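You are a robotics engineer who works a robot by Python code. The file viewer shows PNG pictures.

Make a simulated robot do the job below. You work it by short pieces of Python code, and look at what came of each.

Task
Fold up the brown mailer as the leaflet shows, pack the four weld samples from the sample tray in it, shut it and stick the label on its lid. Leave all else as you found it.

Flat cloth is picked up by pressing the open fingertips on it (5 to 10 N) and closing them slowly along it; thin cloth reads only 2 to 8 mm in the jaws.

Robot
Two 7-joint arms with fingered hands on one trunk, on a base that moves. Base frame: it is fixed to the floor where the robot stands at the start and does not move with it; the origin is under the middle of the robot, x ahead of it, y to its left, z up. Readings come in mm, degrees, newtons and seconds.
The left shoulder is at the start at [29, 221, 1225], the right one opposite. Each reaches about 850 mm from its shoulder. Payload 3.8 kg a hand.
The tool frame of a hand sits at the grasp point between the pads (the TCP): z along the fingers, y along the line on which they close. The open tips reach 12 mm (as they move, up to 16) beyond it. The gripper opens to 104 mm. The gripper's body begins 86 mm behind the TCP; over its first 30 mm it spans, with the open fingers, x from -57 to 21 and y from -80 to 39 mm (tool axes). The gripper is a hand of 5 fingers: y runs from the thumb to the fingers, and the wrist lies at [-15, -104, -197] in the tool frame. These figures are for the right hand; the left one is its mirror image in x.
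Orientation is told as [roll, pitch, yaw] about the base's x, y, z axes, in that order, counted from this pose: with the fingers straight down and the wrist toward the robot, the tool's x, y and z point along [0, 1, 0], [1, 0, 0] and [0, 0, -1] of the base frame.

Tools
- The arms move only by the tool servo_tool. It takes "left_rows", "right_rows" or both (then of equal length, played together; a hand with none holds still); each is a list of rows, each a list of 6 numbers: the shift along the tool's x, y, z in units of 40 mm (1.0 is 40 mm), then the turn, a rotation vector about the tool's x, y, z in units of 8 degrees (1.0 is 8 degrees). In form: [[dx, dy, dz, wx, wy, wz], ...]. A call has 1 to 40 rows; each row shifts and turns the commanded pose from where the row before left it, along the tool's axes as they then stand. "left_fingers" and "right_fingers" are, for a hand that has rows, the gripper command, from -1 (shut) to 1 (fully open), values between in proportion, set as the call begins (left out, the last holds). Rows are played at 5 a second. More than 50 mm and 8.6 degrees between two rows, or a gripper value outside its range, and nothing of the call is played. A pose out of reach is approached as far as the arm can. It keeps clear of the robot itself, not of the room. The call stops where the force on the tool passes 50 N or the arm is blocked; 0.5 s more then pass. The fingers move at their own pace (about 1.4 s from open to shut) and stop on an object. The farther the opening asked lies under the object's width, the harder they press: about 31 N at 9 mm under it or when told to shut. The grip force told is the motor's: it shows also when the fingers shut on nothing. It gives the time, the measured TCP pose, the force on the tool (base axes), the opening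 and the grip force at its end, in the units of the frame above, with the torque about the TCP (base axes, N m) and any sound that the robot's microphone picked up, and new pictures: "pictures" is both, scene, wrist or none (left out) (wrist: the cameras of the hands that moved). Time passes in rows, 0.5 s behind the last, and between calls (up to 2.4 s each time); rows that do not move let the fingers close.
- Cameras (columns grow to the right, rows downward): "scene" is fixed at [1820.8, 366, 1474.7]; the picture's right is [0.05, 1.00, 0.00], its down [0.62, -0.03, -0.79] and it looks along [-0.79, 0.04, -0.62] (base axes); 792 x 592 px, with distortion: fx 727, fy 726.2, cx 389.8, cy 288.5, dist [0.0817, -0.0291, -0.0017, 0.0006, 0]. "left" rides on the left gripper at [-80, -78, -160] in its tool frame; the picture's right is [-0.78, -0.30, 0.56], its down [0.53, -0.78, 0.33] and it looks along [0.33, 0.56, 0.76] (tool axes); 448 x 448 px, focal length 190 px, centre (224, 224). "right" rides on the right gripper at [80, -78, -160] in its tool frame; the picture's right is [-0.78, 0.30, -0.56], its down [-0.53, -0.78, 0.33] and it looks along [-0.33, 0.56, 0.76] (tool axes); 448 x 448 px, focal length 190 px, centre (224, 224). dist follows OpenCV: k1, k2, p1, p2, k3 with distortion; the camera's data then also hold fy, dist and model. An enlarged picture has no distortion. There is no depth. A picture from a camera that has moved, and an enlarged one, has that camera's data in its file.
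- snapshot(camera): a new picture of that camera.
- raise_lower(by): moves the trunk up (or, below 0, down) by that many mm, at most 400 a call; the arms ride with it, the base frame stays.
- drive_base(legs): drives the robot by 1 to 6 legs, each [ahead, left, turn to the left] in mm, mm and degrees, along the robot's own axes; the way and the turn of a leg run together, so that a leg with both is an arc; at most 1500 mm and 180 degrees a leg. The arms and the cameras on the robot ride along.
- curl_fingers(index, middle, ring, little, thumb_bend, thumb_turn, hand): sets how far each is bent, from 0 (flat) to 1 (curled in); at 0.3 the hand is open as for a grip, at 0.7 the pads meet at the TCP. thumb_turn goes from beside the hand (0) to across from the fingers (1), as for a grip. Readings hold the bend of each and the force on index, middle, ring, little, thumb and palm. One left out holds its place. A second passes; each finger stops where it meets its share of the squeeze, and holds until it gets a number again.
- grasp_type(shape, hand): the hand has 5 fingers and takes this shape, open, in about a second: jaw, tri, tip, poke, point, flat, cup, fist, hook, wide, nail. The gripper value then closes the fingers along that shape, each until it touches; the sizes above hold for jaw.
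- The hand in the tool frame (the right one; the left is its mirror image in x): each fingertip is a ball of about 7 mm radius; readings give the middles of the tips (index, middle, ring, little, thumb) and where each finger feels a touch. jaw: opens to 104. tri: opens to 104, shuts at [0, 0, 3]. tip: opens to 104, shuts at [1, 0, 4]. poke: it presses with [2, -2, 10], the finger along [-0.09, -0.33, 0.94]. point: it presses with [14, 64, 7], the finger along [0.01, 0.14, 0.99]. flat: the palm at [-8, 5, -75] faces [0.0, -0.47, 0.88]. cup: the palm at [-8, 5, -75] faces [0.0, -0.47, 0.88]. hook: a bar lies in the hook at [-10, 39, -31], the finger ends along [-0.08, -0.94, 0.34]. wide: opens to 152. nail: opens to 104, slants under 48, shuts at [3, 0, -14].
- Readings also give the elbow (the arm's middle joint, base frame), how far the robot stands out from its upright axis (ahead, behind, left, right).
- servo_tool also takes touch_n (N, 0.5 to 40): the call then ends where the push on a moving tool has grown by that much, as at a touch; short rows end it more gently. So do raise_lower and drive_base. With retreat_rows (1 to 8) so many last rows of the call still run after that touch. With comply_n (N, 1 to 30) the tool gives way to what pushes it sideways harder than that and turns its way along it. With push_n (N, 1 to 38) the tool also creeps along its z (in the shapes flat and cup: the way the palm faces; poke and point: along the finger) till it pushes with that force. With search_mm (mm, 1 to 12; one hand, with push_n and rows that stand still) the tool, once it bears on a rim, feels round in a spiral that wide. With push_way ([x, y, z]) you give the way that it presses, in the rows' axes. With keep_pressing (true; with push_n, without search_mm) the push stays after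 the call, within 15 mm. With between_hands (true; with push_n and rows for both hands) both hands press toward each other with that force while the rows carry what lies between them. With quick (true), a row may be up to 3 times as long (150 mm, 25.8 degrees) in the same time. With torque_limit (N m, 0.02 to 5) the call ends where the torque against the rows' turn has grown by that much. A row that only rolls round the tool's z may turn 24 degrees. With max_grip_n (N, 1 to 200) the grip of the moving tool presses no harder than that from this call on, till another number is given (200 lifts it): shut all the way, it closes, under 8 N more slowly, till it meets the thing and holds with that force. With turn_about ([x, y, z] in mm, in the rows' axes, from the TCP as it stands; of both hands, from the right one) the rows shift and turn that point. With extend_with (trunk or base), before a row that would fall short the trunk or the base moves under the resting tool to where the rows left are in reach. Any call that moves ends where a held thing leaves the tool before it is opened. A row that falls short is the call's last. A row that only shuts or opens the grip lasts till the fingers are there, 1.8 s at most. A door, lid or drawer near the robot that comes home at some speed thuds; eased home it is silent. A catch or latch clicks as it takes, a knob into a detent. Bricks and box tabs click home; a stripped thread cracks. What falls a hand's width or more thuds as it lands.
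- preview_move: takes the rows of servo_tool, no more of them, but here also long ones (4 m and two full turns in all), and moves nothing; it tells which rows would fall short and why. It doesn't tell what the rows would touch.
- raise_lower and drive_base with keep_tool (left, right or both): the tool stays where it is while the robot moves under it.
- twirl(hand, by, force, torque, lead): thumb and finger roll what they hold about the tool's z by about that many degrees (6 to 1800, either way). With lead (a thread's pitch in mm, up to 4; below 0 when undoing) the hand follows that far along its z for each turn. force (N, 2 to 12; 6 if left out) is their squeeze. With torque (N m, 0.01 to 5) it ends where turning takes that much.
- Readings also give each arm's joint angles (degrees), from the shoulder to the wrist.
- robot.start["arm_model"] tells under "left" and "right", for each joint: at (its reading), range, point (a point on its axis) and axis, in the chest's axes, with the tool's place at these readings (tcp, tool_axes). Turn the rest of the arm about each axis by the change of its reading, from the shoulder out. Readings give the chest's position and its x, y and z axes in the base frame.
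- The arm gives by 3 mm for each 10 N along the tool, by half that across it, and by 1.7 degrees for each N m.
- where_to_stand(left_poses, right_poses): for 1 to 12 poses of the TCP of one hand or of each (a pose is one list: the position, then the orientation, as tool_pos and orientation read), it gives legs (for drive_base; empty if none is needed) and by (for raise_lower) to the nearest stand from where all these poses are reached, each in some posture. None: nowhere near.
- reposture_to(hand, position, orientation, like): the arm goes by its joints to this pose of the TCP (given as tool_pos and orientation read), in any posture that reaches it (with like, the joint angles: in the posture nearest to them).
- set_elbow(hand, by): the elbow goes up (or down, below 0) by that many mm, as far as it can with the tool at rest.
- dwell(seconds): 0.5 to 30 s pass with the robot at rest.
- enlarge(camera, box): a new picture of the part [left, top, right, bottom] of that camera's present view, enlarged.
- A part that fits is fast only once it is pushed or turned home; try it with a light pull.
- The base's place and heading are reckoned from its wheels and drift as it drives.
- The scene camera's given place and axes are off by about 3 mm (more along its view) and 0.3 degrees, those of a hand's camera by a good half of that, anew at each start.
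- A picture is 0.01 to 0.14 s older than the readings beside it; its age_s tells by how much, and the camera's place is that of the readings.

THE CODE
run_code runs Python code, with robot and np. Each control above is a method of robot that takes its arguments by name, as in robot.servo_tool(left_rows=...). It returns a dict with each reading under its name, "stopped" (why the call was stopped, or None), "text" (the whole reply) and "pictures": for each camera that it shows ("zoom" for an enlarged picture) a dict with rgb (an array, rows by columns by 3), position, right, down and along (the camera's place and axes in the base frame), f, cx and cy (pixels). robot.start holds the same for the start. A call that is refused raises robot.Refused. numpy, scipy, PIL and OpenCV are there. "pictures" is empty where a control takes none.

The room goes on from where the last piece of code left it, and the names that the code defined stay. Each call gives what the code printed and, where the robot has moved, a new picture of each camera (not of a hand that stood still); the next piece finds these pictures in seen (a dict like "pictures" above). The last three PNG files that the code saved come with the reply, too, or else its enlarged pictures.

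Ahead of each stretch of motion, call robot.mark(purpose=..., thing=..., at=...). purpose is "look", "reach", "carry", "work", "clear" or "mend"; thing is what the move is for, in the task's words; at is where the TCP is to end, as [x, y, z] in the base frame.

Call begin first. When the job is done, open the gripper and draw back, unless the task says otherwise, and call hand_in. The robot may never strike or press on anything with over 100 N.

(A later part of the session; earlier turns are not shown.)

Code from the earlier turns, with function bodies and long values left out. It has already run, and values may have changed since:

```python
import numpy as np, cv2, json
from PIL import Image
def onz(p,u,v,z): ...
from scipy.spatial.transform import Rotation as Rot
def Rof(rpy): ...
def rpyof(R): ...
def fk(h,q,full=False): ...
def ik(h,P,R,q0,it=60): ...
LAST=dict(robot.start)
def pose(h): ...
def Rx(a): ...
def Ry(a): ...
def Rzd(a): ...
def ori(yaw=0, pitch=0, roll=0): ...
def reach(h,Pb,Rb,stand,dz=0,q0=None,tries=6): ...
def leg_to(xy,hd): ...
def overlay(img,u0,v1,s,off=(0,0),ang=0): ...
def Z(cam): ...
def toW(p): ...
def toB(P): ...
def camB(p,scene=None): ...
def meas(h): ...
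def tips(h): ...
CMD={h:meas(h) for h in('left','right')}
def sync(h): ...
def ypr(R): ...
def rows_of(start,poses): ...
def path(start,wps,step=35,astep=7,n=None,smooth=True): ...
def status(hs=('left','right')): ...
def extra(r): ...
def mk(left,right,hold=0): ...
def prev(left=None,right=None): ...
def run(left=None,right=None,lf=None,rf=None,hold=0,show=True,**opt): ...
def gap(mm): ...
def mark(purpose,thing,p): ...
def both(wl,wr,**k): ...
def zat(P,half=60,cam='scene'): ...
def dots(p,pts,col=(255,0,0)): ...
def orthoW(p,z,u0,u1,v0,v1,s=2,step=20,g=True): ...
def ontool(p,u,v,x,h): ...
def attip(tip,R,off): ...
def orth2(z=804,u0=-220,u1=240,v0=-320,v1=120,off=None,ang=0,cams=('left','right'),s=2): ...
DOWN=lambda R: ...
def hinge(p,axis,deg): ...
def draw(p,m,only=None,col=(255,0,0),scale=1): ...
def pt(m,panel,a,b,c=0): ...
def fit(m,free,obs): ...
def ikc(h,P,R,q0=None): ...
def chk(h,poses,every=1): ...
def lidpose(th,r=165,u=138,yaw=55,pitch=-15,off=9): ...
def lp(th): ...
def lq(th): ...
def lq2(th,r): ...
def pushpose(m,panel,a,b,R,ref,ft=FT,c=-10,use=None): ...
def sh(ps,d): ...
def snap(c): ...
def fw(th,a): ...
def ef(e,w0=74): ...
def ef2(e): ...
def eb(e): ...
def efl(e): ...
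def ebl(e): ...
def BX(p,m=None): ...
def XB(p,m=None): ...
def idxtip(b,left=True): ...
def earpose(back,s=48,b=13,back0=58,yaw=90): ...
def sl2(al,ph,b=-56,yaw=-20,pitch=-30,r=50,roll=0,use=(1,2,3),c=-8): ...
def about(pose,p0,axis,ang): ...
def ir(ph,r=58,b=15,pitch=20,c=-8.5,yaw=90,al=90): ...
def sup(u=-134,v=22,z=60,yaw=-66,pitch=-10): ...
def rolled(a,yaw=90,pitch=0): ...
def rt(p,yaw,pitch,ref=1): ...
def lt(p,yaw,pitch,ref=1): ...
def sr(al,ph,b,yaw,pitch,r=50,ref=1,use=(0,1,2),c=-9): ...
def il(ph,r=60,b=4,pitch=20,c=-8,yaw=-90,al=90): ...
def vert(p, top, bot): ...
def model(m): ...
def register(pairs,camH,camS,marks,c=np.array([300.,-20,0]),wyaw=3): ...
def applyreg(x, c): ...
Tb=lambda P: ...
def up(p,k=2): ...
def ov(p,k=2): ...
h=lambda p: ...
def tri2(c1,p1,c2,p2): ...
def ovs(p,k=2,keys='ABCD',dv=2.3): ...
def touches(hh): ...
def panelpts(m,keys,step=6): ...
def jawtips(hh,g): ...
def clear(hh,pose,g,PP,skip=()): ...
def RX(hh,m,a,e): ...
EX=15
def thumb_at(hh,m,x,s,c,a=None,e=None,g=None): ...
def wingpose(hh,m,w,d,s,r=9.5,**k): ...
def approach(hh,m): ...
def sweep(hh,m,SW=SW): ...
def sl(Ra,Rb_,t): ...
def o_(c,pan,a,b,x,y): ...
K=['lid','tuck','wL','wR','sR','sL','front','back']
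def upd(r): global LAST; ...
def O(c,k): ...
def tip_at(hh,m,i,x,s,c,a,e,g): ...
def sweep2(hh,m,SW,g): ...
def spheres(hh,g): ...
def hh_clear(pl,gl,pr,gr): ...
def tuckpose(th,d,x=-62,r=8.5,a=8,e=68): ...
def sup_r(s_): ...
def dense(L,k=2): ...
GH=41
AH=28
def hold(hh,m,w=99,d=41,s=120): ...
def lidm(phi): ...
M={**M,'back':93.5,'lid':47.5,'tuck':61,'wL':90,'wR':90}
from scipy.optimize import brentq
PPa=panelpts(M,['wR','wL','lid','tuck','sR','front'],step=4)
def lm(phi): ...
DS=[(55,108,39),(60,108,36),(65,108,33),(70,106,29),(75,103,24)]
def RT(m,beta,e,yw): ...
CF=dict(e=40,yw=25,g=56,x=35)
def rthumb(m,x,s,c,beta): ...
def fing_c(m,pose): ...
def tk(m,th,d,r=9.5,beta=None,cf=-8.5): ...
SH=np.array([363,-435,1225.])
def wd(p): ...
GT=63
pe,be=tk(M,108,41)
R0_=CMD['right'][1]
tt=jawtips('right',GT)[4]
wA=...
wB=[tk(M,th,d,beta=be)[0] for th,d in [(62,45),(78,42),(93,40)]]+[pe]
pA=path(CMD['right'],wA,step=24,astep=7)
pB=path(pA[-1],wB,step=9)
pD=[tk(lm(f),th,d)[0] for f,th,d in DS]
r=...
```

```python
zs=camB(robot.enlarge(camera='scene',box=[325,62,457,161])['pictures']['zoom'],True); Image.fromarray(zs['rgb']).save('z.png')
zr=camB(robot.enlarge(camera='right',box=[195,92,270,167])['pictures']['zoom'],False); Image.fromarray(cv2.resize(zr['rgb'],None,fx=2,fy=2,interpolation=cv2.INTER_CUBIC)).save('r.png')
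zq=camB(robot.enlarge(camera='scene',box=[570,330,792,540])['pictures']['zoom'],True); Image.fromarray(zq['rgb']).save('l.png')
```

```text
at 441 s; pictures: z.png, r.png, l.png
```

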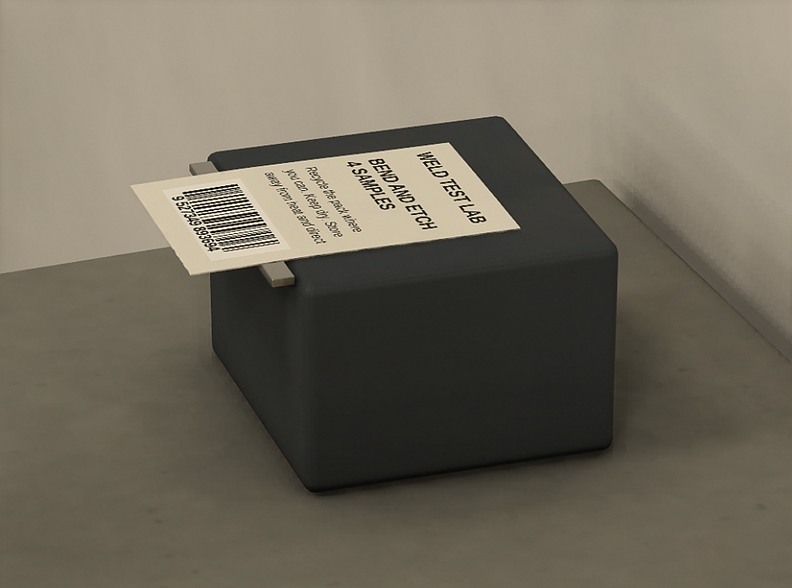

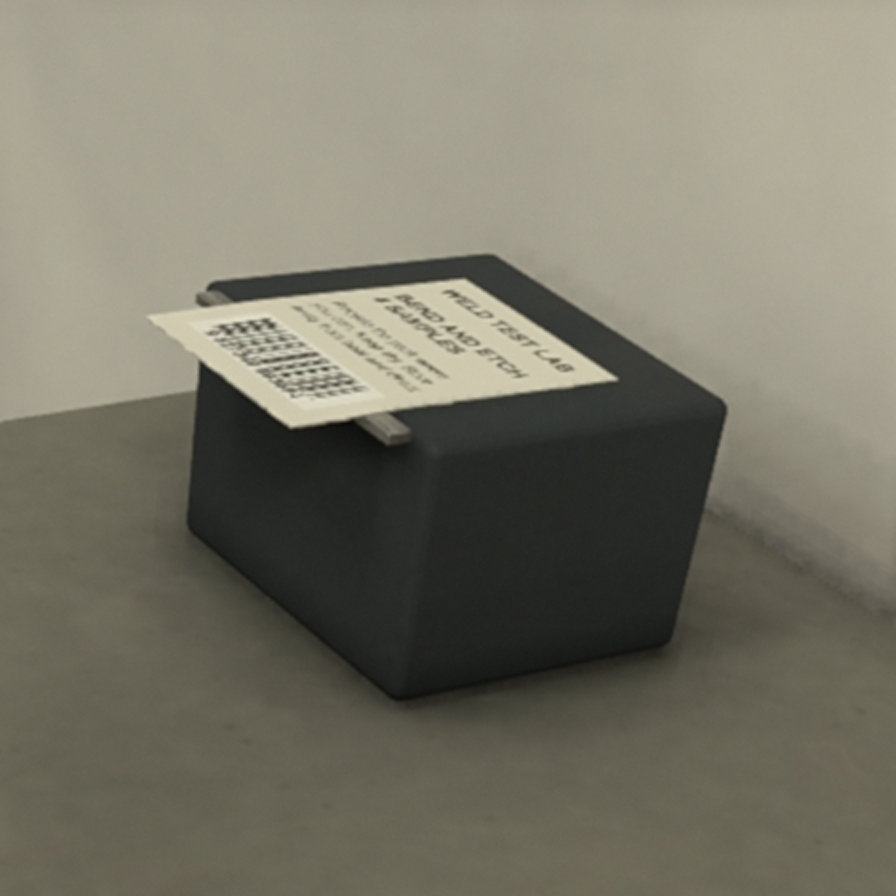

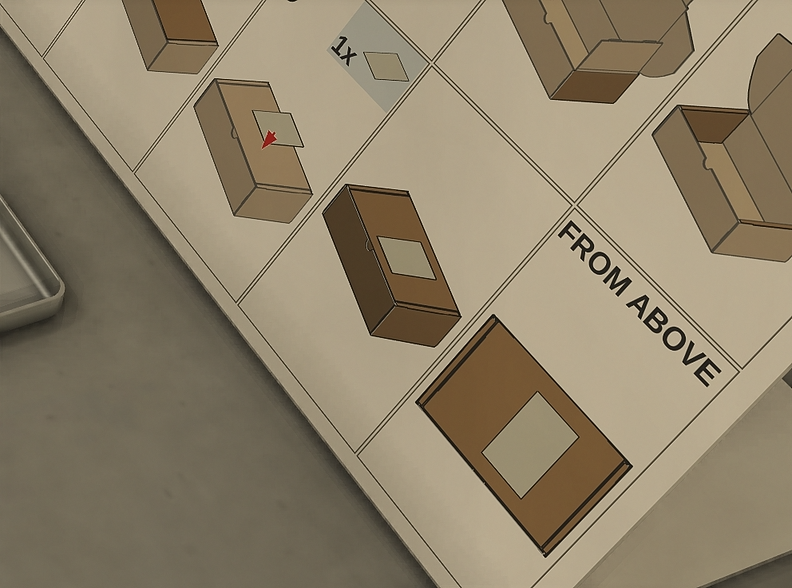

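```python
ps_=[(130,184),(189,274),(520,228),(448,142)]; pr_=[(147,317),(291,428),(619,379),(467,278)]
LC=[]
for a,b_ in zip(ps_,pr_):
    q,e=tri2(zs,a,zr,((b_[0]+.5)/2-.5,(b_[1]+.5)/2-.5)); print(q,e); LC.append(q)
for a,b_ in [((311,492),(398,699)),((612,447),(671,643)),((213,352),(187,527)),((275,283),(388,441)),((190,166),(196,297)),((617,250),(726,408))]:
    print('disp',tri2(zs,a,zr,((b_[0]+.5)/2-.5,(b_[1]+.5)/2-.5)),onz(zs,*a,801).round(1))
for zz in (862,866,870,874):
    print(zz,[onz(zs,*a,zz).round(1)[:2].tolist() for a in ps_])
# leaflet top view
src=np.float32([(416,403),(545,556),(632,466),(494,315)]); dst=np.float32([(-125,-83),(125,-83),(125,83),(-125,83)])
H=cv2.getPerspectiveTransform(src,dst); print(cv2.perspectiveTransform(np.float32([[(483,452),(521,499),(579,437),(540,390)]]),H).round(1))
```

```text
[-341.9  246.6  874.3] [-2.7 -0.2  5.8]
[-267.1  241.8  874. ] [-2.6  0.3  5.6]
[-259.8  355.3  875.3] [-3.   0.3  6.5]
[-334.2  359.3  875.8] [-3.3 -0.2  7. ]
disp (array([-246.4,  276.1,  800.1]), array([-3. ,  1.6,  6.6])) [-237.2  272.5  801. ]
disp (array([-240.8,  383.4,  799.7]), array([-3. ,  1.3,  6.5])) [-231.   378.9  801. ]
disp (array([-362.5,  282. ,  799.4]), array([-3.7,  0.9,  8. ])) [-349.3  277.7  801. ]
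disp (array([-257.3,  268. ,  870.9]), array([-2.7,  0.4,  5.8])) [-395.   317.7  801. ]
disp (array([-353.5,  271.9,  872.6]), array([-3. , -0.3,  6.4])) [-505.1  323.6  801. ]
disp (array([-240.7,  382.3,  871.1]), array([-3. ,  0.4,  6.6])) [-376.1  444.4  801. ]
862 [[-361.6, 253.4], [-285.3, 248.2], [-279.3, 364.2], [-355.3, 368.6]]
866 [[-352.6, 250.5], [-276.9, 245.4], [-270.9, 360.6], [-346.4, 365.0]]
870 [[-343.7, 247.7], [-268.4, 242.5], [-262.5, 357.0], [-337.6, 361.4]]
874 [[-334.8, 244.8], [-260.0, 239.7], [-254.1, 353.4], [-328.7, 357.8]]
[[[-17.1 -55.2]
  [ 57.2 -57.4]
  [ 56.8  57.1]
  [-17.1  60.5]]]
at 441 s; pictures: none, as the robot has not moved
```

```python
PL,RL=CMD['left']
outL=(PL+np.array([-85,15,55.]),sl(RL,RX('left',{**M,'back':90,'lid':0},AH,EX),0.35))
midL=(PL+np.array([-28,4,14.]),sl(RL,outL[1],0.25))
DS=[(52,113,40),(55,115,38),(58,115,37)]
pr=path(CMD['right'],[tk(lm(f),th,d)[0] for f,th,d in DS],n=6)
pl=path(CMD['left'],[midL,outL],n=6)
print([int(clear('left',p_,GH,panelpts({**M,'tuck':105},['lid','tuck','wL','sL']))[0]) for p_ in pl])
r=prev(left=pl,right=pr)
if r['text'].startswith('every row'):
    mark('work','mailer lid front flap',pr[-1][0])
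    r=run(left=pl,right=pr,hold=1)
    print(touches('right'))
    Mx={**lm(58),'tuck':108}
    Image.fromarray(draw(snap('left'),Mx,only=K,scale=2)).save('l.png'); Image.fromarray(draw(snap('right'),Mx,only=K,scale=2)).save('r.png')
    zs=camB(robot.enlarge(camera='scene',box=[140,180,380,360])['pictures']['zoom'],True); Image.fromarray(draw(zs,Mx,only=K,scale=1.3)).save('z.png')
```

```text
[8, 17, 30, 46, 62, 77]
every row is in reach
left fingertips at the last pose, as now bent (base frame): [[800.0, 145.0, 1016.0], [792.0, 154.0, 1004.0], [781.0, 162.0, 994.0], [764.0, 168.0, 989.0], [790.0, 100.0, 986.0]]
right fingertips at the last pose, as now bent (base frame): [[960.0, 192.0, 947.0], [967.0, 206.0, 939.0], [975.0, 219.0, 935.0], [985.0, 235.0, 938.0], [1025.0, 152.0, 931.0]]
  >> None | right_touch: [-, [-14.1, 39.0, 12.4], -, -, [-4.1, -34.9, 4.4]] | left joints allow a turn about the tool's z of: [40.0, -70.0] | right joints allow a turn about the tool's z of: [140.0, -190.0]
left tcp [ -57.8  -71.7 1001.9] ypr [-25.7 -28.7 -58.2] cmd-err [0.1 0.9 1.1] F [ 1.2  0.1 -0.8] gap 41.1 ff [0.1, 0.1, 0.0, 0.0, 0.1, 0.1] elbow [-308. -277. 1317.] q [-49. 130.  -2. 106.  58.  67.  70.]
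    idx [ -42.1  -54.7 1017.8] mid [ -47.4  -43.5 1005.5] ring [-54.3 -33.  995.3] thumb [-65.3 -94.3 987.5]
right tcp [152.1 -84.8 942.9] ypr [ 36.  -11.2  30.2] cmd-err [-0.1 -1.5  2.8] F [-1.1 -2.2  4.6] gap 62.0 ff [0.0, 5.1, 0.0, 0.0, 3.8, 0.1] elbow [ 561. -341. 1025.] q [ 19.  47. -35. 125.  64. -49.  18.]
    idx [124.2 -58.7 949.3] mid [134.5 -47.8 941.3] ring [147.  -38.9 936.5] thumb [ 174.4 -116.3  932.2]
[None, array([132.4, -47.5, 933. ]), None, None, array([ 172.6, -110.8,  930.4])]
at 442 s; pictures: scene, right, left, l.png, r.png, z.png
```

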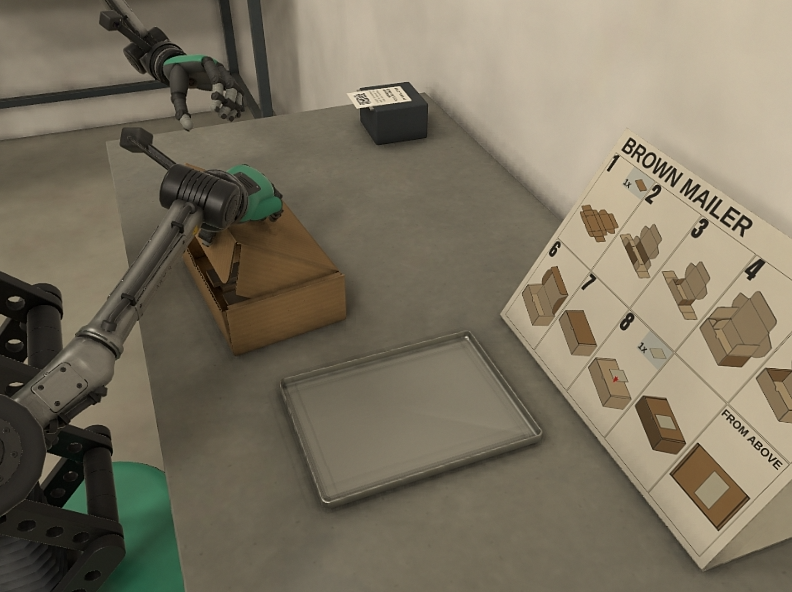

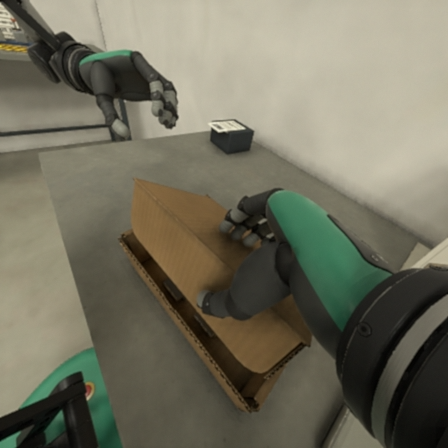

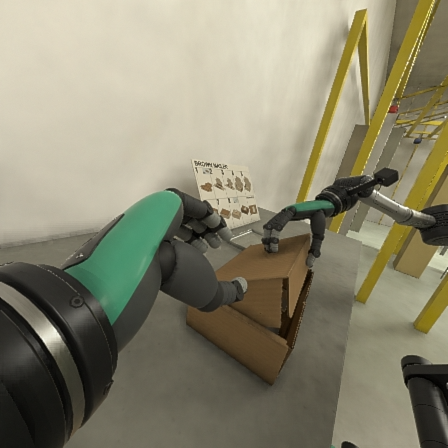

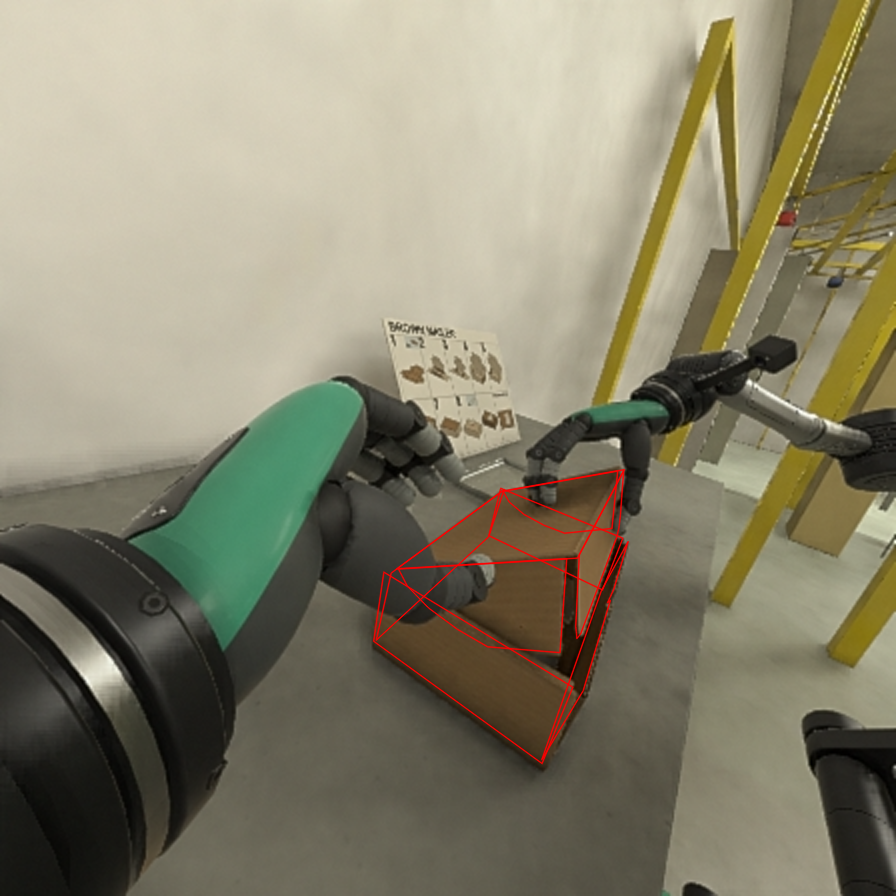

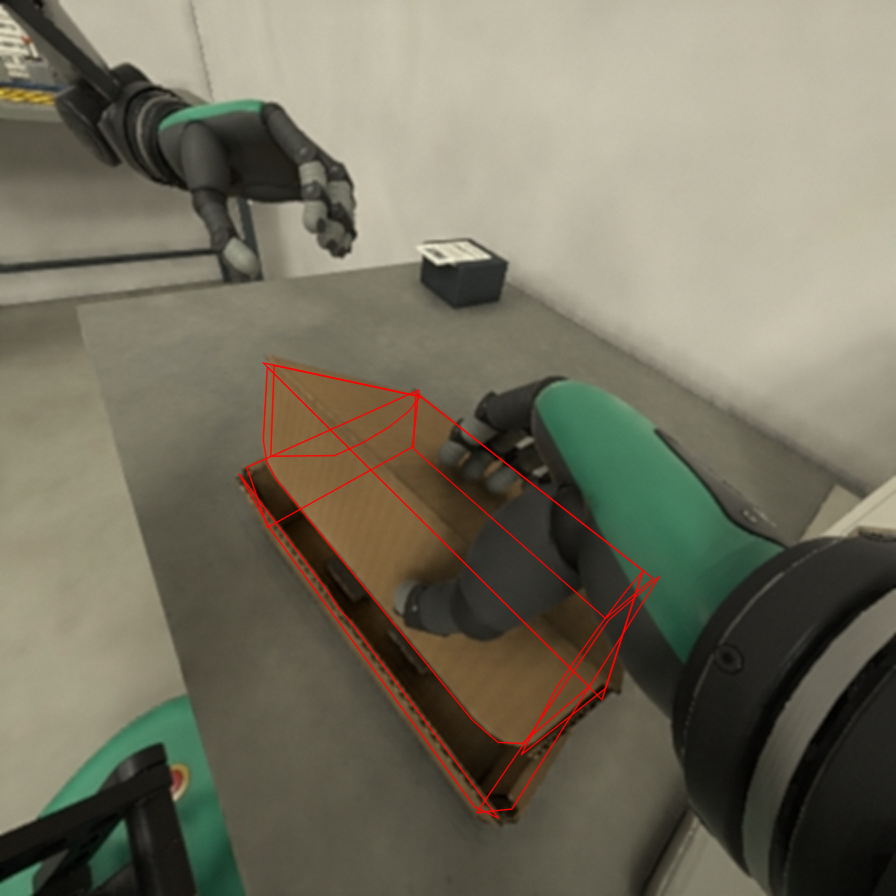

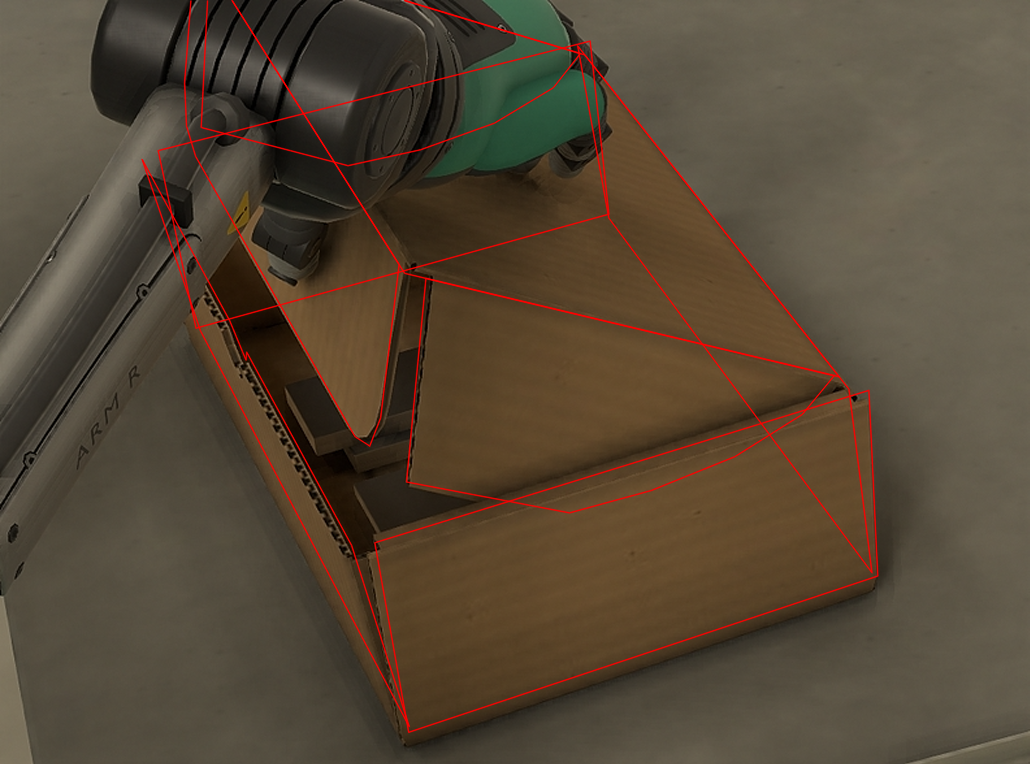

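```python
DS=[(63,115,35),(68,114,31),(72,112,27),(76,109,23)]
pr=path(CMD['right'],[tk(lm(f),th,d)[0] for f,th,d in DS],step=5)
print(len(pr),[int(clear('right',p_,GT,panelpts(M,['front','sR'],step=3))[0]) for p_ in pr])
mark('work','mailer lid',pr[-1][0])
r=run(right=pr,hold=1,touch_n=12)
print(touches('right'))
Mx={**lm(74),'tuck':102}
Image.fromarray(draw(snap('left'),Mx,only=K,scale=2)).save('l.png'); Image.fromarray(draw(snap('right'),Mx,only=K,scale=2)).save('r.png')
zs=camB(robot.enlarge(camera='scene',box=[140,180,380,360])['pictures']['zoom'],True); Image.fromarray(draw(zs,Mx,only=K,scale=1.3)).save('z.png')
```

```text
8 [38, 33, 29, 24, 20, 15, 11, 7]
  >> None | right_touch: [-, [-15.6, 40.6, 11.9], [-31.4, 41.3, 7.7], -, [-3.9, -35.5, 2.9]] | right joints allow a turn about the tool's z of: [100.0, -190.0]
right tcp [154.1 -98.  915.1] ypr [ 36.  -18.7  29.7] cmd-err [-0.5 -0.7  3.9] F [ 0.5 -1.   6.1] gap 63.4 ff [0.0, 4.0, 3.6, 0.0, 4.3, 0.1] elbow [ 574. -381. 1027.] q [ 10.  50. -35. 126.  63. -35.  10.]
    idx [126.8 -72.9 926.3] mid [136.6 -60.  919.5] ring [148.  -50.4 915. ] thumb [ 174.1 -128.4  899.8]
[None, array([134.3, -57.7, 911. ]), array([145.9, -46.8, 907.3]), None, array([ 174.5, -122.9,  899.5])]
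at 445 s; pictures: scene, right, l.png, r.png, z.png
```

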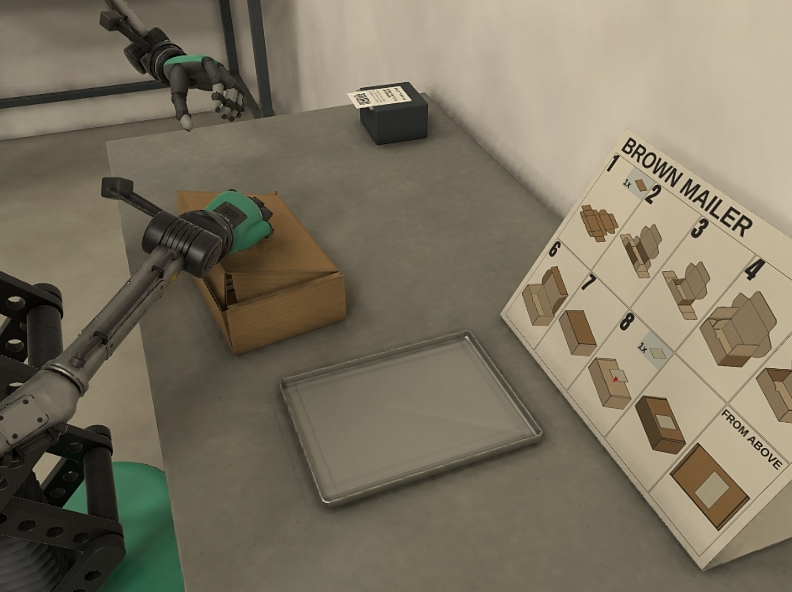

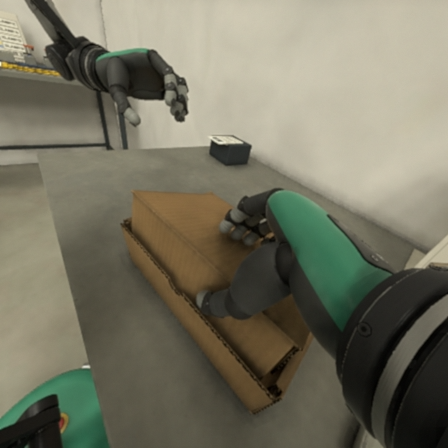

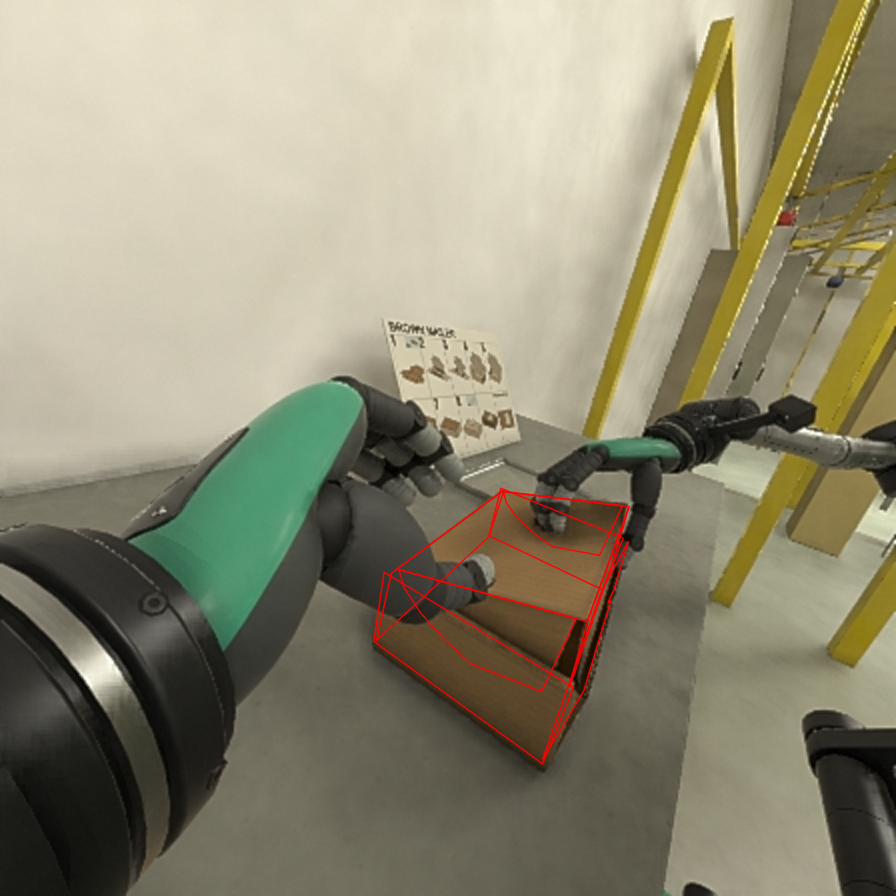

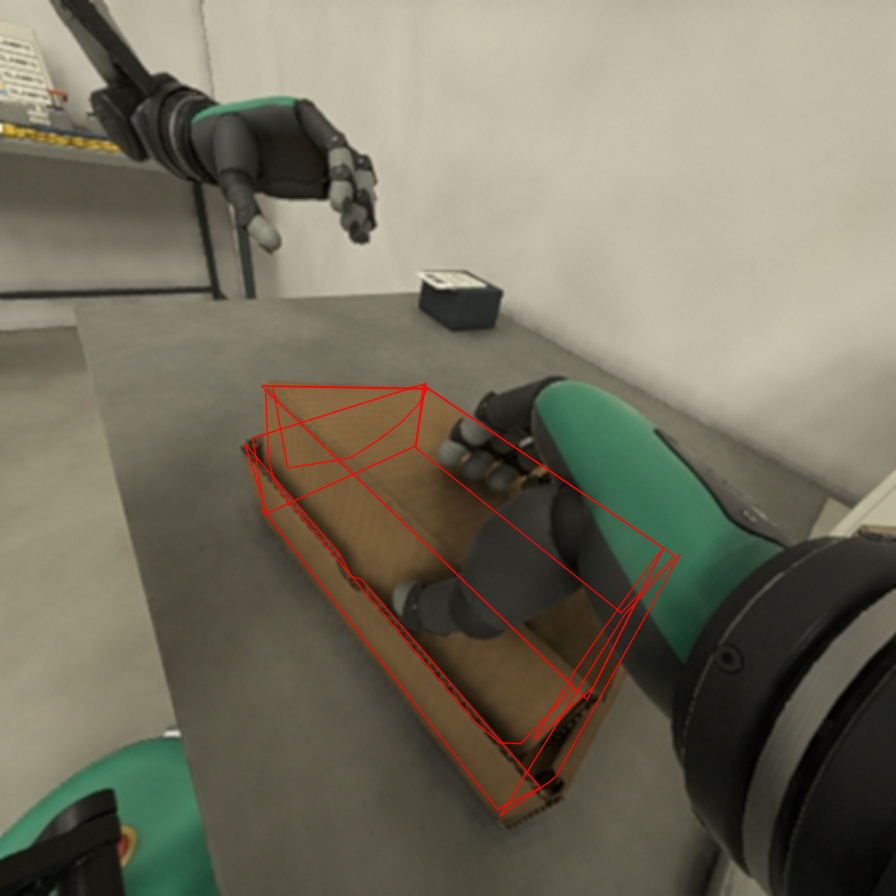

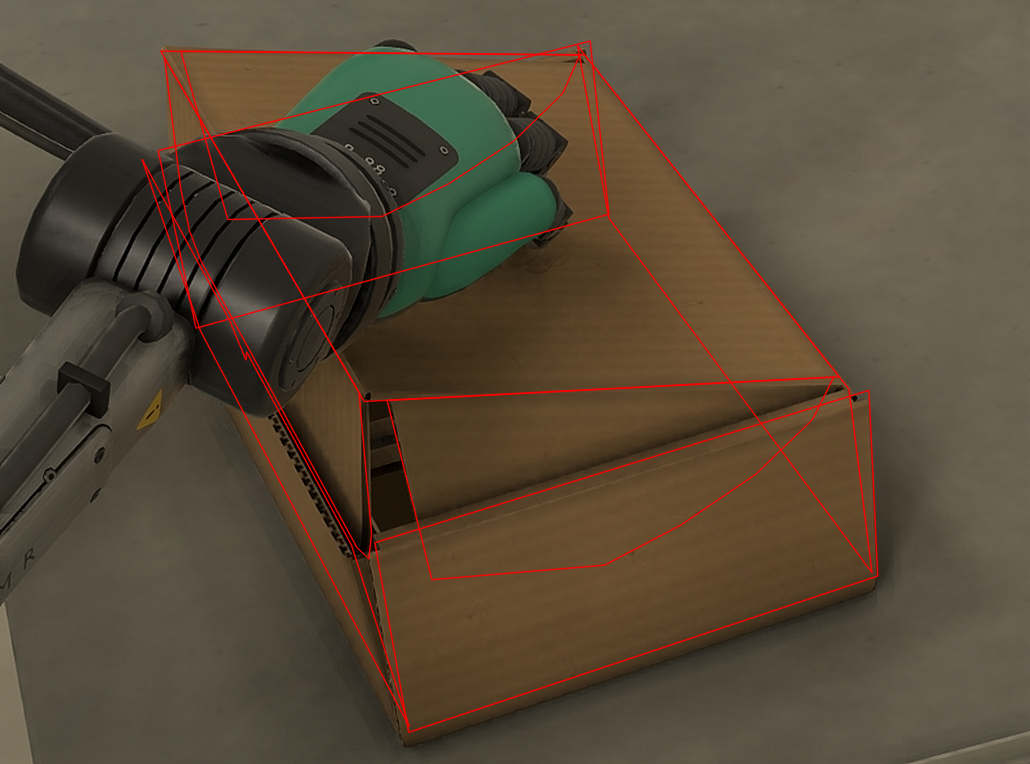

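```python
Tl=np.linalg.inv(model(lm(74))[1]['lid']); print([None if t is None else ((Tl@np.r_[t,1])[:3]-[0,160,0]).round(1) for t in touches('right')])
Rp=ori(36,-9,22)
def lowtip(R,g): T=jawtips('right',g)[:4]@R.T; return T[:,2].round(1)
print(lowtip(Rp,GT),(jawtips('right',GT)[4]@Rp.T).round(1))
def presslid(phi,s=132,x=2,c=-9): return attip(pt(lm(phi),'lid',x,160+s,c),Rp,jawtips('right',GT)[1])
p1=path(CMD['right'],[attip(pt(lm(74),'lid',2,160+112,-13),sl(CMD['right'][1],Rp,0.5),jawtips('right',GT)[1]),presslid(74,c=-11)],step=14)
p2=path(p1[-1],[presslid(f) for f in (78,83,88)],step=8)
p3=path(p2[-1],[presslid(95)],step=3)
print([int(clear('right',p_,GT,panelpts(M,['front','sR'],step=3))[0]) for p_ in p1+p2+p3],[wd(p_) for p_ in p1+p2+p3])
r=prev(right=p1+p2+p3)
mark('work','mailer lid',presslid(91)[0])
r=run(right=p1+p2,hold=1)
print(touches('right'))
```

```text
[None, array([ 4.8, 90.4, -4.4]), array([17.5, 80.2, -3.5]), None, array([ 37.3, 153.9,  25.8])]
[ 5.6 -1.6 -4.1  1.7] [ 22.3 -32.7  -9.1]
[15, 25, 34, 43, 40, 37, 35, 30, 25, 23, 21, 20, 18, 17, 16] [328, 315, 302, 289, 290, 292, 294, 297, 300, 301, 303, 304, 306, 307, 309]
every row is in reach
right fingertips at the last pose, as now bent (base frame): [[978.0, 138.0, 886.0], [985.0, 152.0, 880.0], [994.0, 166.0, 877.0], [1005.0, 180.0, 883.0], [1044.0, 97.0, 872.0]]
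  >> None | right_touch: [-, -, [-31.2, 41.1, 7.9], -, -] | right joints allow a turn about the tool's z of: [80.0, -210.0]
right tcp [ 153.1 -141.6  898.7] ypr [35.7 -9.4 21.8] cmd-err [ 0.1 -0.7  1.6] F [1.5 0.6 2.1] gap 62.5 ff [0.1, 0.0, 2.4, 0.1, 0.0, 0.1] elbow [ 566. -391. 1019.] q [  7.  48. -38. 135.  40. -50.  27.]
    idx [ 125.4 -115.   902.9] mid [ 137.  -104.5  897.4] ring [149.3 -94.  894.6] thumb [ 174.1 -173.3  890.4]
[None, None, array([148.9, -91. , 886.7]), None, None]
at 447 s; pictures: scene, right
```

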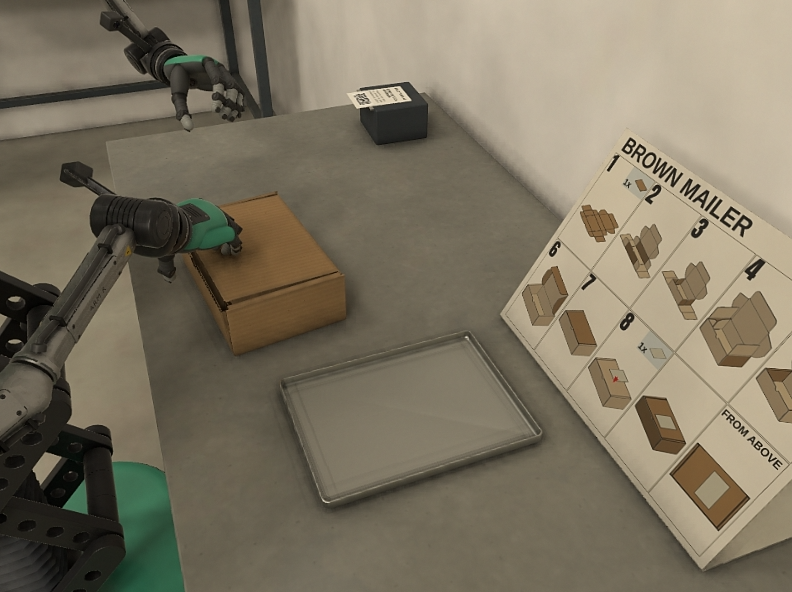

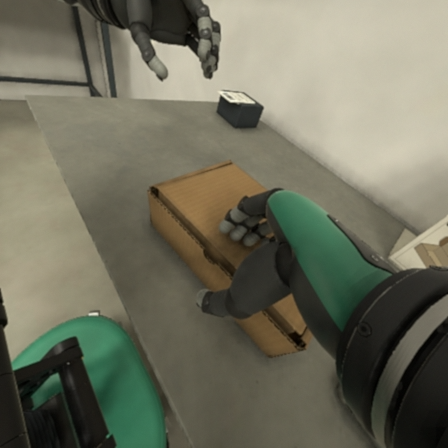

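```python
p3=path(CMD['right'],[(CMD['right'][0]+[0,0,-18],Rp)],step=2.5)
r=run(right=p3,touch_n=9)
print(touches('right'))
zs=camB(robot.enlarge(camera='scene',box=[140,180,380,360])['pictures']['zoom'],True); Image.fromarray(zs['rgb']).save('z.png')
zl=zat(XB([0,0,60]),75,'left'); Image.fromarray(cv2.resize(zl['rgb'],None,fx=1.8,fy=1.8,interpolation=cv2.INTER_CUBIC)).save('l.png')
```

```text
>> stopped in row 8 (right hand): the force on the tool changed by as much as was asked; the commanded pose now lies on the row's line, as far along as the tool got | right_touch: [-, -, [-31.7, 38.5, 7.6], -, -] | right joints allow a turn about the tool's z of: [80.0, -210.0] | stopped in row 8 (right hand): the force on the tool changed by as much as was asked; the commanded pose now lies on the row's line, as far along as the tool got
right tcp [ 153.4 -140.   889.2] ypr [35.6 -9.9 21.4] cmd-err [0. 0. 0.] F [ 0.1 -0.3  4.9] gap 62.5 ff [0.0, 0.0, 4.4, 0.0, 0.0, 0.0] elbow [ 563. -396. 1018.] q [  6.  48. -38. 134.  39. -48.  26.]
    idx [ 125.7 -113.4  893.7] mid [ 137.3 -102.8  888.3] ring [151.5 -92.5 885.3] thumb [ 174.2 -171.7  880.5]
[None, None, array([151.2, -91. , 877.5]), None, None]
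at 449 s; pictures: scene, right, z.png, l.png
```

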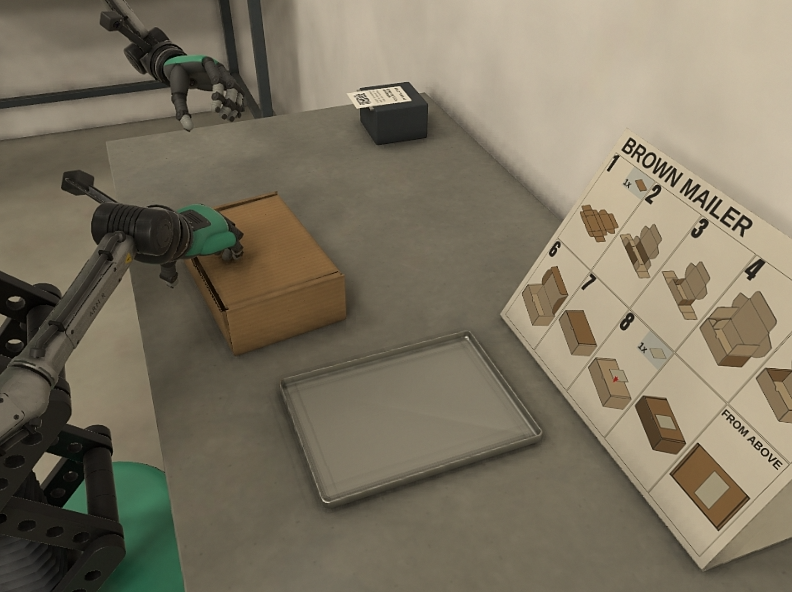

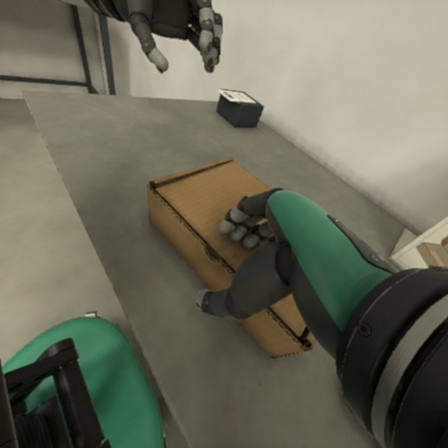

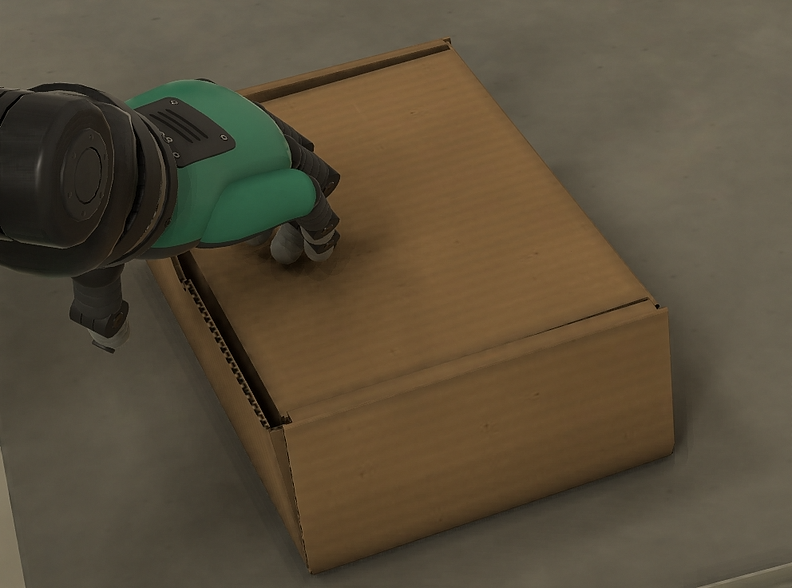

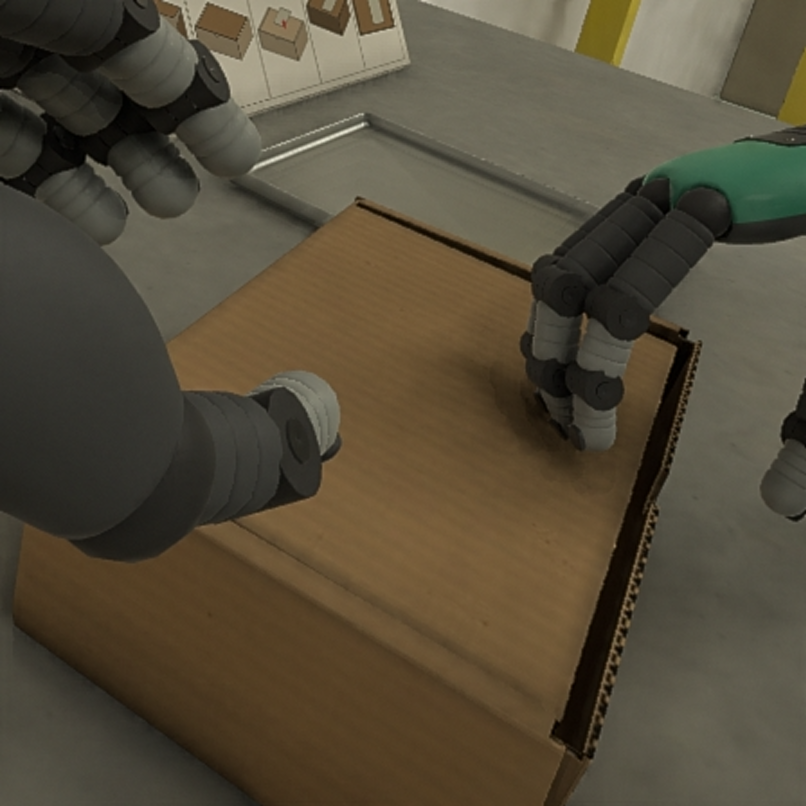

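```python
def RU(yaw,pitch=0):
    # palm-up pinch: tool z forward (pitched down by pitch), tool y down
    R=np.c_[[1,0,0],[0,0,-1],[0,1,0]].astype(float)
    return Rzd(yaw)@Rot.from_euler('x',-pitch,degrees=True).as_matrix()@R
LY=-3.5; Lf=np.array([-301,243.5,873.]); dL=Rzd(LY)@[0,1,0]
preL=(Lf-55*dL+[-4,0,2],RU(LY)); graspL=(Lf+11*dL+[-4,0,0],RU(LY))
PL,RL=CMD['left']
print(np.degrees(Rot.from_matrix(RL.T@preL[1]).magnitude()))
Rhs=np.c_[[0,0,-1],[-1,0,0],[0,1,0]].astype(float)  # handshake
for name,wl in [('direct',[(np.array([-190,60,990.]),sl(RL,preL[1],0.5)),preL]),('via',[(np.array([-130,10,1010.]),RX('left',{**M,'back':90,'lid':0},0,20)),(np.array([-230,110,950.]),sl(RX('left',{**M,'back':90,'lid':0},0,20),preL[1],0.6)),preL])]:
    pl=path(CMD['left'],wl,step=35,astep=7.5); print(name,len(pl)); prev(left=pl+[graspL]); chk('left',pl+[graspL],5)
q0=[30,30,-30,60,90,0,80]
placeL=(XB([20,-38,112]),RU(M['yaw'],19))
for q0 in ([40,20,-20,50,-60,20,-60],[40,20,-20,50,60,-20,160],[40,20,-20,50,120,20,70],[40,20,-20,50,-90,-30,-60],[40,20,-20,50,0,30,-170],[40,20,-20,50,0,30,170]):
    a=ikc('left',*graspL,np.array(q0,float)); b_=ikc('left',*placeL,a[0]); print(np.round(a[0]),round(a[1],1),a[3].round(),'->',np.round(b_[0]),round(b_[1],1),b_[3].round())
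```

```text
161.71124787368112
direct 24
left hand would fall short: row 12, 19, 20, 21, 22, 23, 24, 25 (row 12: joint 1 at its end (1 is at the shoulder); short by 15.0 mm and 7.0 degrees; another posture of the arm reaches the last pose; with extend_with the robot looks for a place from which the rows are in reach)
left fingertips at the last pose, as now bent (base frame): [[448.0, 363.0, 848.0], [464.0, 367.0, 847.0], [481.0, 367.0, 846.0], [498.0, 359.0, 845.0], [454.0, 363.0, 903.0]]
0 [ -69.  -61. 1001.] [-52. 129.  -2. 103.  61.  70.  74.] 0.0 0.0 [-310. -275. 1307.]
5 [-126.   -6.  998.] [-64. 127.   3.  94.  78.  76.  97.] 0.0 0.0 [-316. -267. 1267.]
6 [-137.    5.  997.] [-64. 131.   0.  93.  85.  79. 101.] 7.3 0.8 [-305. -254. 1271.]
7 [-148.   16.  996.] [-64. 132.   0.  93.  90.  79. 105.] 15.2 1.6 [-303. -253. 1272.]
8 [-158.   27.  994.] [-64. 132.  -0.  93.  94.  78. 110.] 20.4 2.1 [-302. -252. 1272.]
9 [-169.   38.  993.] [-64. 132.   0.  93.  97.  77. 114.] 22.8 2.3 [-301. -251. 1273.]
10 [-180.   49.  992.] [-64. 132.   0.  93. 101.  75. 119.] 22.4 2.2 [-301. -250. 1273.]
11 [-190.   60.  990.] [-64. 133.   0.  93. 105.  73. 123.] 19.4 1.9 [-300. -249. 1273.]
12 [-200.   71.  987.] [-64. 133.   0.  94. 109.  71. 128.] 15.8 1.5 [-298. -247. 1274.]
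13 [-211.   82.  983.] [-64. 134.   0.  94. 112.  68. 132.] 13.6 1.3 [-296. -245. 1275.]
14 [-221.   93.  977.] [-64. 135.   0.  94. 116.  65. 137.] 13.1 1.2 [-292. -242. 1277.]
15 [-231.  103.  970.] [-64. 136.   0.  93. 120.  62. 142.] 14.3 1.3 [-288. -237. 1278.]
16 [-241.  114.  961.] [-64. 138.   0.  92. 123.  59. 147.] 17.3 1.5 [-282. -232. 1280.]
17 [-251.  125.  951.] [-64. 139.   0.  91. 127.  55. 153.] 22.2 1.9 [-276. -227. 1282.]
18 [-261.  136.  940.] [-64. 141.   0.  89. 129.  51. 159.] 29.4 2.5 [-270. -222. 1284.]
19 [-270.  146.  928.] [-64. 143.   0.  87. 131.  47. 165.] 39.1 3.2 [-263. -217. 1286.]
20 [-280.  157.  916.] [-64. 142.   3.  84. 131.  40. 170.] 52.4 4.3 [-264. -218. 1286.]
21 [-290.  167.  902.] [-64. 137.  10.  81. 130.  31. 170.] 75.6 6.3 [-279. -230. 1282.]
22 [-299.  178.  889.] [-64. 134.  16.  78. 131.  23. 170.] 106.2 8.9 [-288. -238. 1279.]
23 [-308.  189.  875.] [-64. 132.  22.  76. 132.  15. 170.] 140.7 11.5 [-293. -243. 1278.]
24 [-304.  254.  873.] [-64. 137.  30.  65. 133.   9. 170.] 232.5 17.8 [-274. -227. 1287.]
via 25
left hand would fall short: row 22, 23, 24, 25, 26 (row 22: joint 1 at its end (1 is at the shoulder); short by 16.0 mm and 6.0 degrees; another posture of the arm reaches the last pose; with extend_with the robot looks for a place from which the rows are in reach)
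left fingertips at the last pose, as now bent (base frame): [[448.0, 363.0, 848.0], [464.0, 367.0, 847.0], [481.0, 367.0, 846.0], [498.0, 359.0, 845.0], [454.0, 363.0, 903.0]]
0 [ -70.  -58. 1004.] [-47. 130.  -4. 105.  61.  66.  75.] 0.0 0.0 [-308. -279. 1321.]
5 [-127.    7. 1010.] [-41. 132. -10. 104.  76.  54.  98.] 0.0 0.0 [-304. -288. 1342.]
10 [-173.   54.  995.] [-50. 129.  -5.  99.  91.  52. 117.] 0.0 0.0 [-313. -280. 1311.]
15 [-216.   96.  961.] [-60. 126.   5.  96. 107.  44. 133.] 0.0 0.0 [-319. -275. 1278.]
19 [-255.  135.  929.] [-64. 138.   2.  89. 125.  42. 157.] 7.3 0.6 [-279. -230. 1281.]
20 [-265.  145.  920.] [-64. 142.   1.  87. 128.  40. 165.] 23.5 1.9 [-265. -219. 1286.]
21 [-276.  156.  909.] [-64. 141.   4.  84. 128.  35. 170.] 43.3 3.6 [-268. -221. 1285.]
22 [-286.  167.  898.] [-64. 137.  11.  81. 128.  28. 170.] 72.3 6.1 [-282. -232. 1281.]
23 [-297.  178.  887.] [-64. 134.  17.  78. 129.  21. 170.] 105.7 8.8 [-289. -239. 1279.]
24 [-308.  189.  875.] [-64. 132.  22.  76. 132.  15. 170.] 140.7 11.5 [-293. -243. 1278.]
25 [-304.  254.  873.] [-64. 137.  30.  65. 133.   9. 170.] 232.5 17.8 [-274. -227. 1287.]
[ 58.  43. -66.  44. -92.  18. -17.] 0.1 [-263. -247. 1098.] -> [  55.   17.  -88.  119. -162.  105.   97.] 0.0 [-142. -215. 1046.]
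[ 46.  35. -31.  44.  65. -28. 156.] 0.1 [-238. -256. 1058.] -> [-34. -21. -40. 122. -57. -69. 170.] 64.6 [  44. -583. 1003.]
[  78.   42. -116.   44.  162.   -6.  124.] 0.0 [-262. -221. 1151.] -> [ 16.   6. -60. 119. 162. 105.  60.] 0.1 [ -86. -363.  943.]
[  85.   38. -137.   44.   50.    8. -108.] 0.1 [-250. -206. 1169.] -> [  82.   13. -108.  119.   39.  -94.  -62.] 0.0 [-126. -158. 1156.]
[  73.   45. -104.   48.   90.   -6. -170.] 3.8 [-271. -232. 1140.] -> [  34.   14.  -73.  119.   -0. -108. -102.] 0.0 [-125. -285.  980.]
[ 55.  42. -61.  44.  84. -19. 163.] 0.1 [-261. -250. 1092.] -> [-34. -21. -40. 122. -57. -69. 170.] 64.6 [  44. -583. 1003.]
at 449 s; pictures: scene
```

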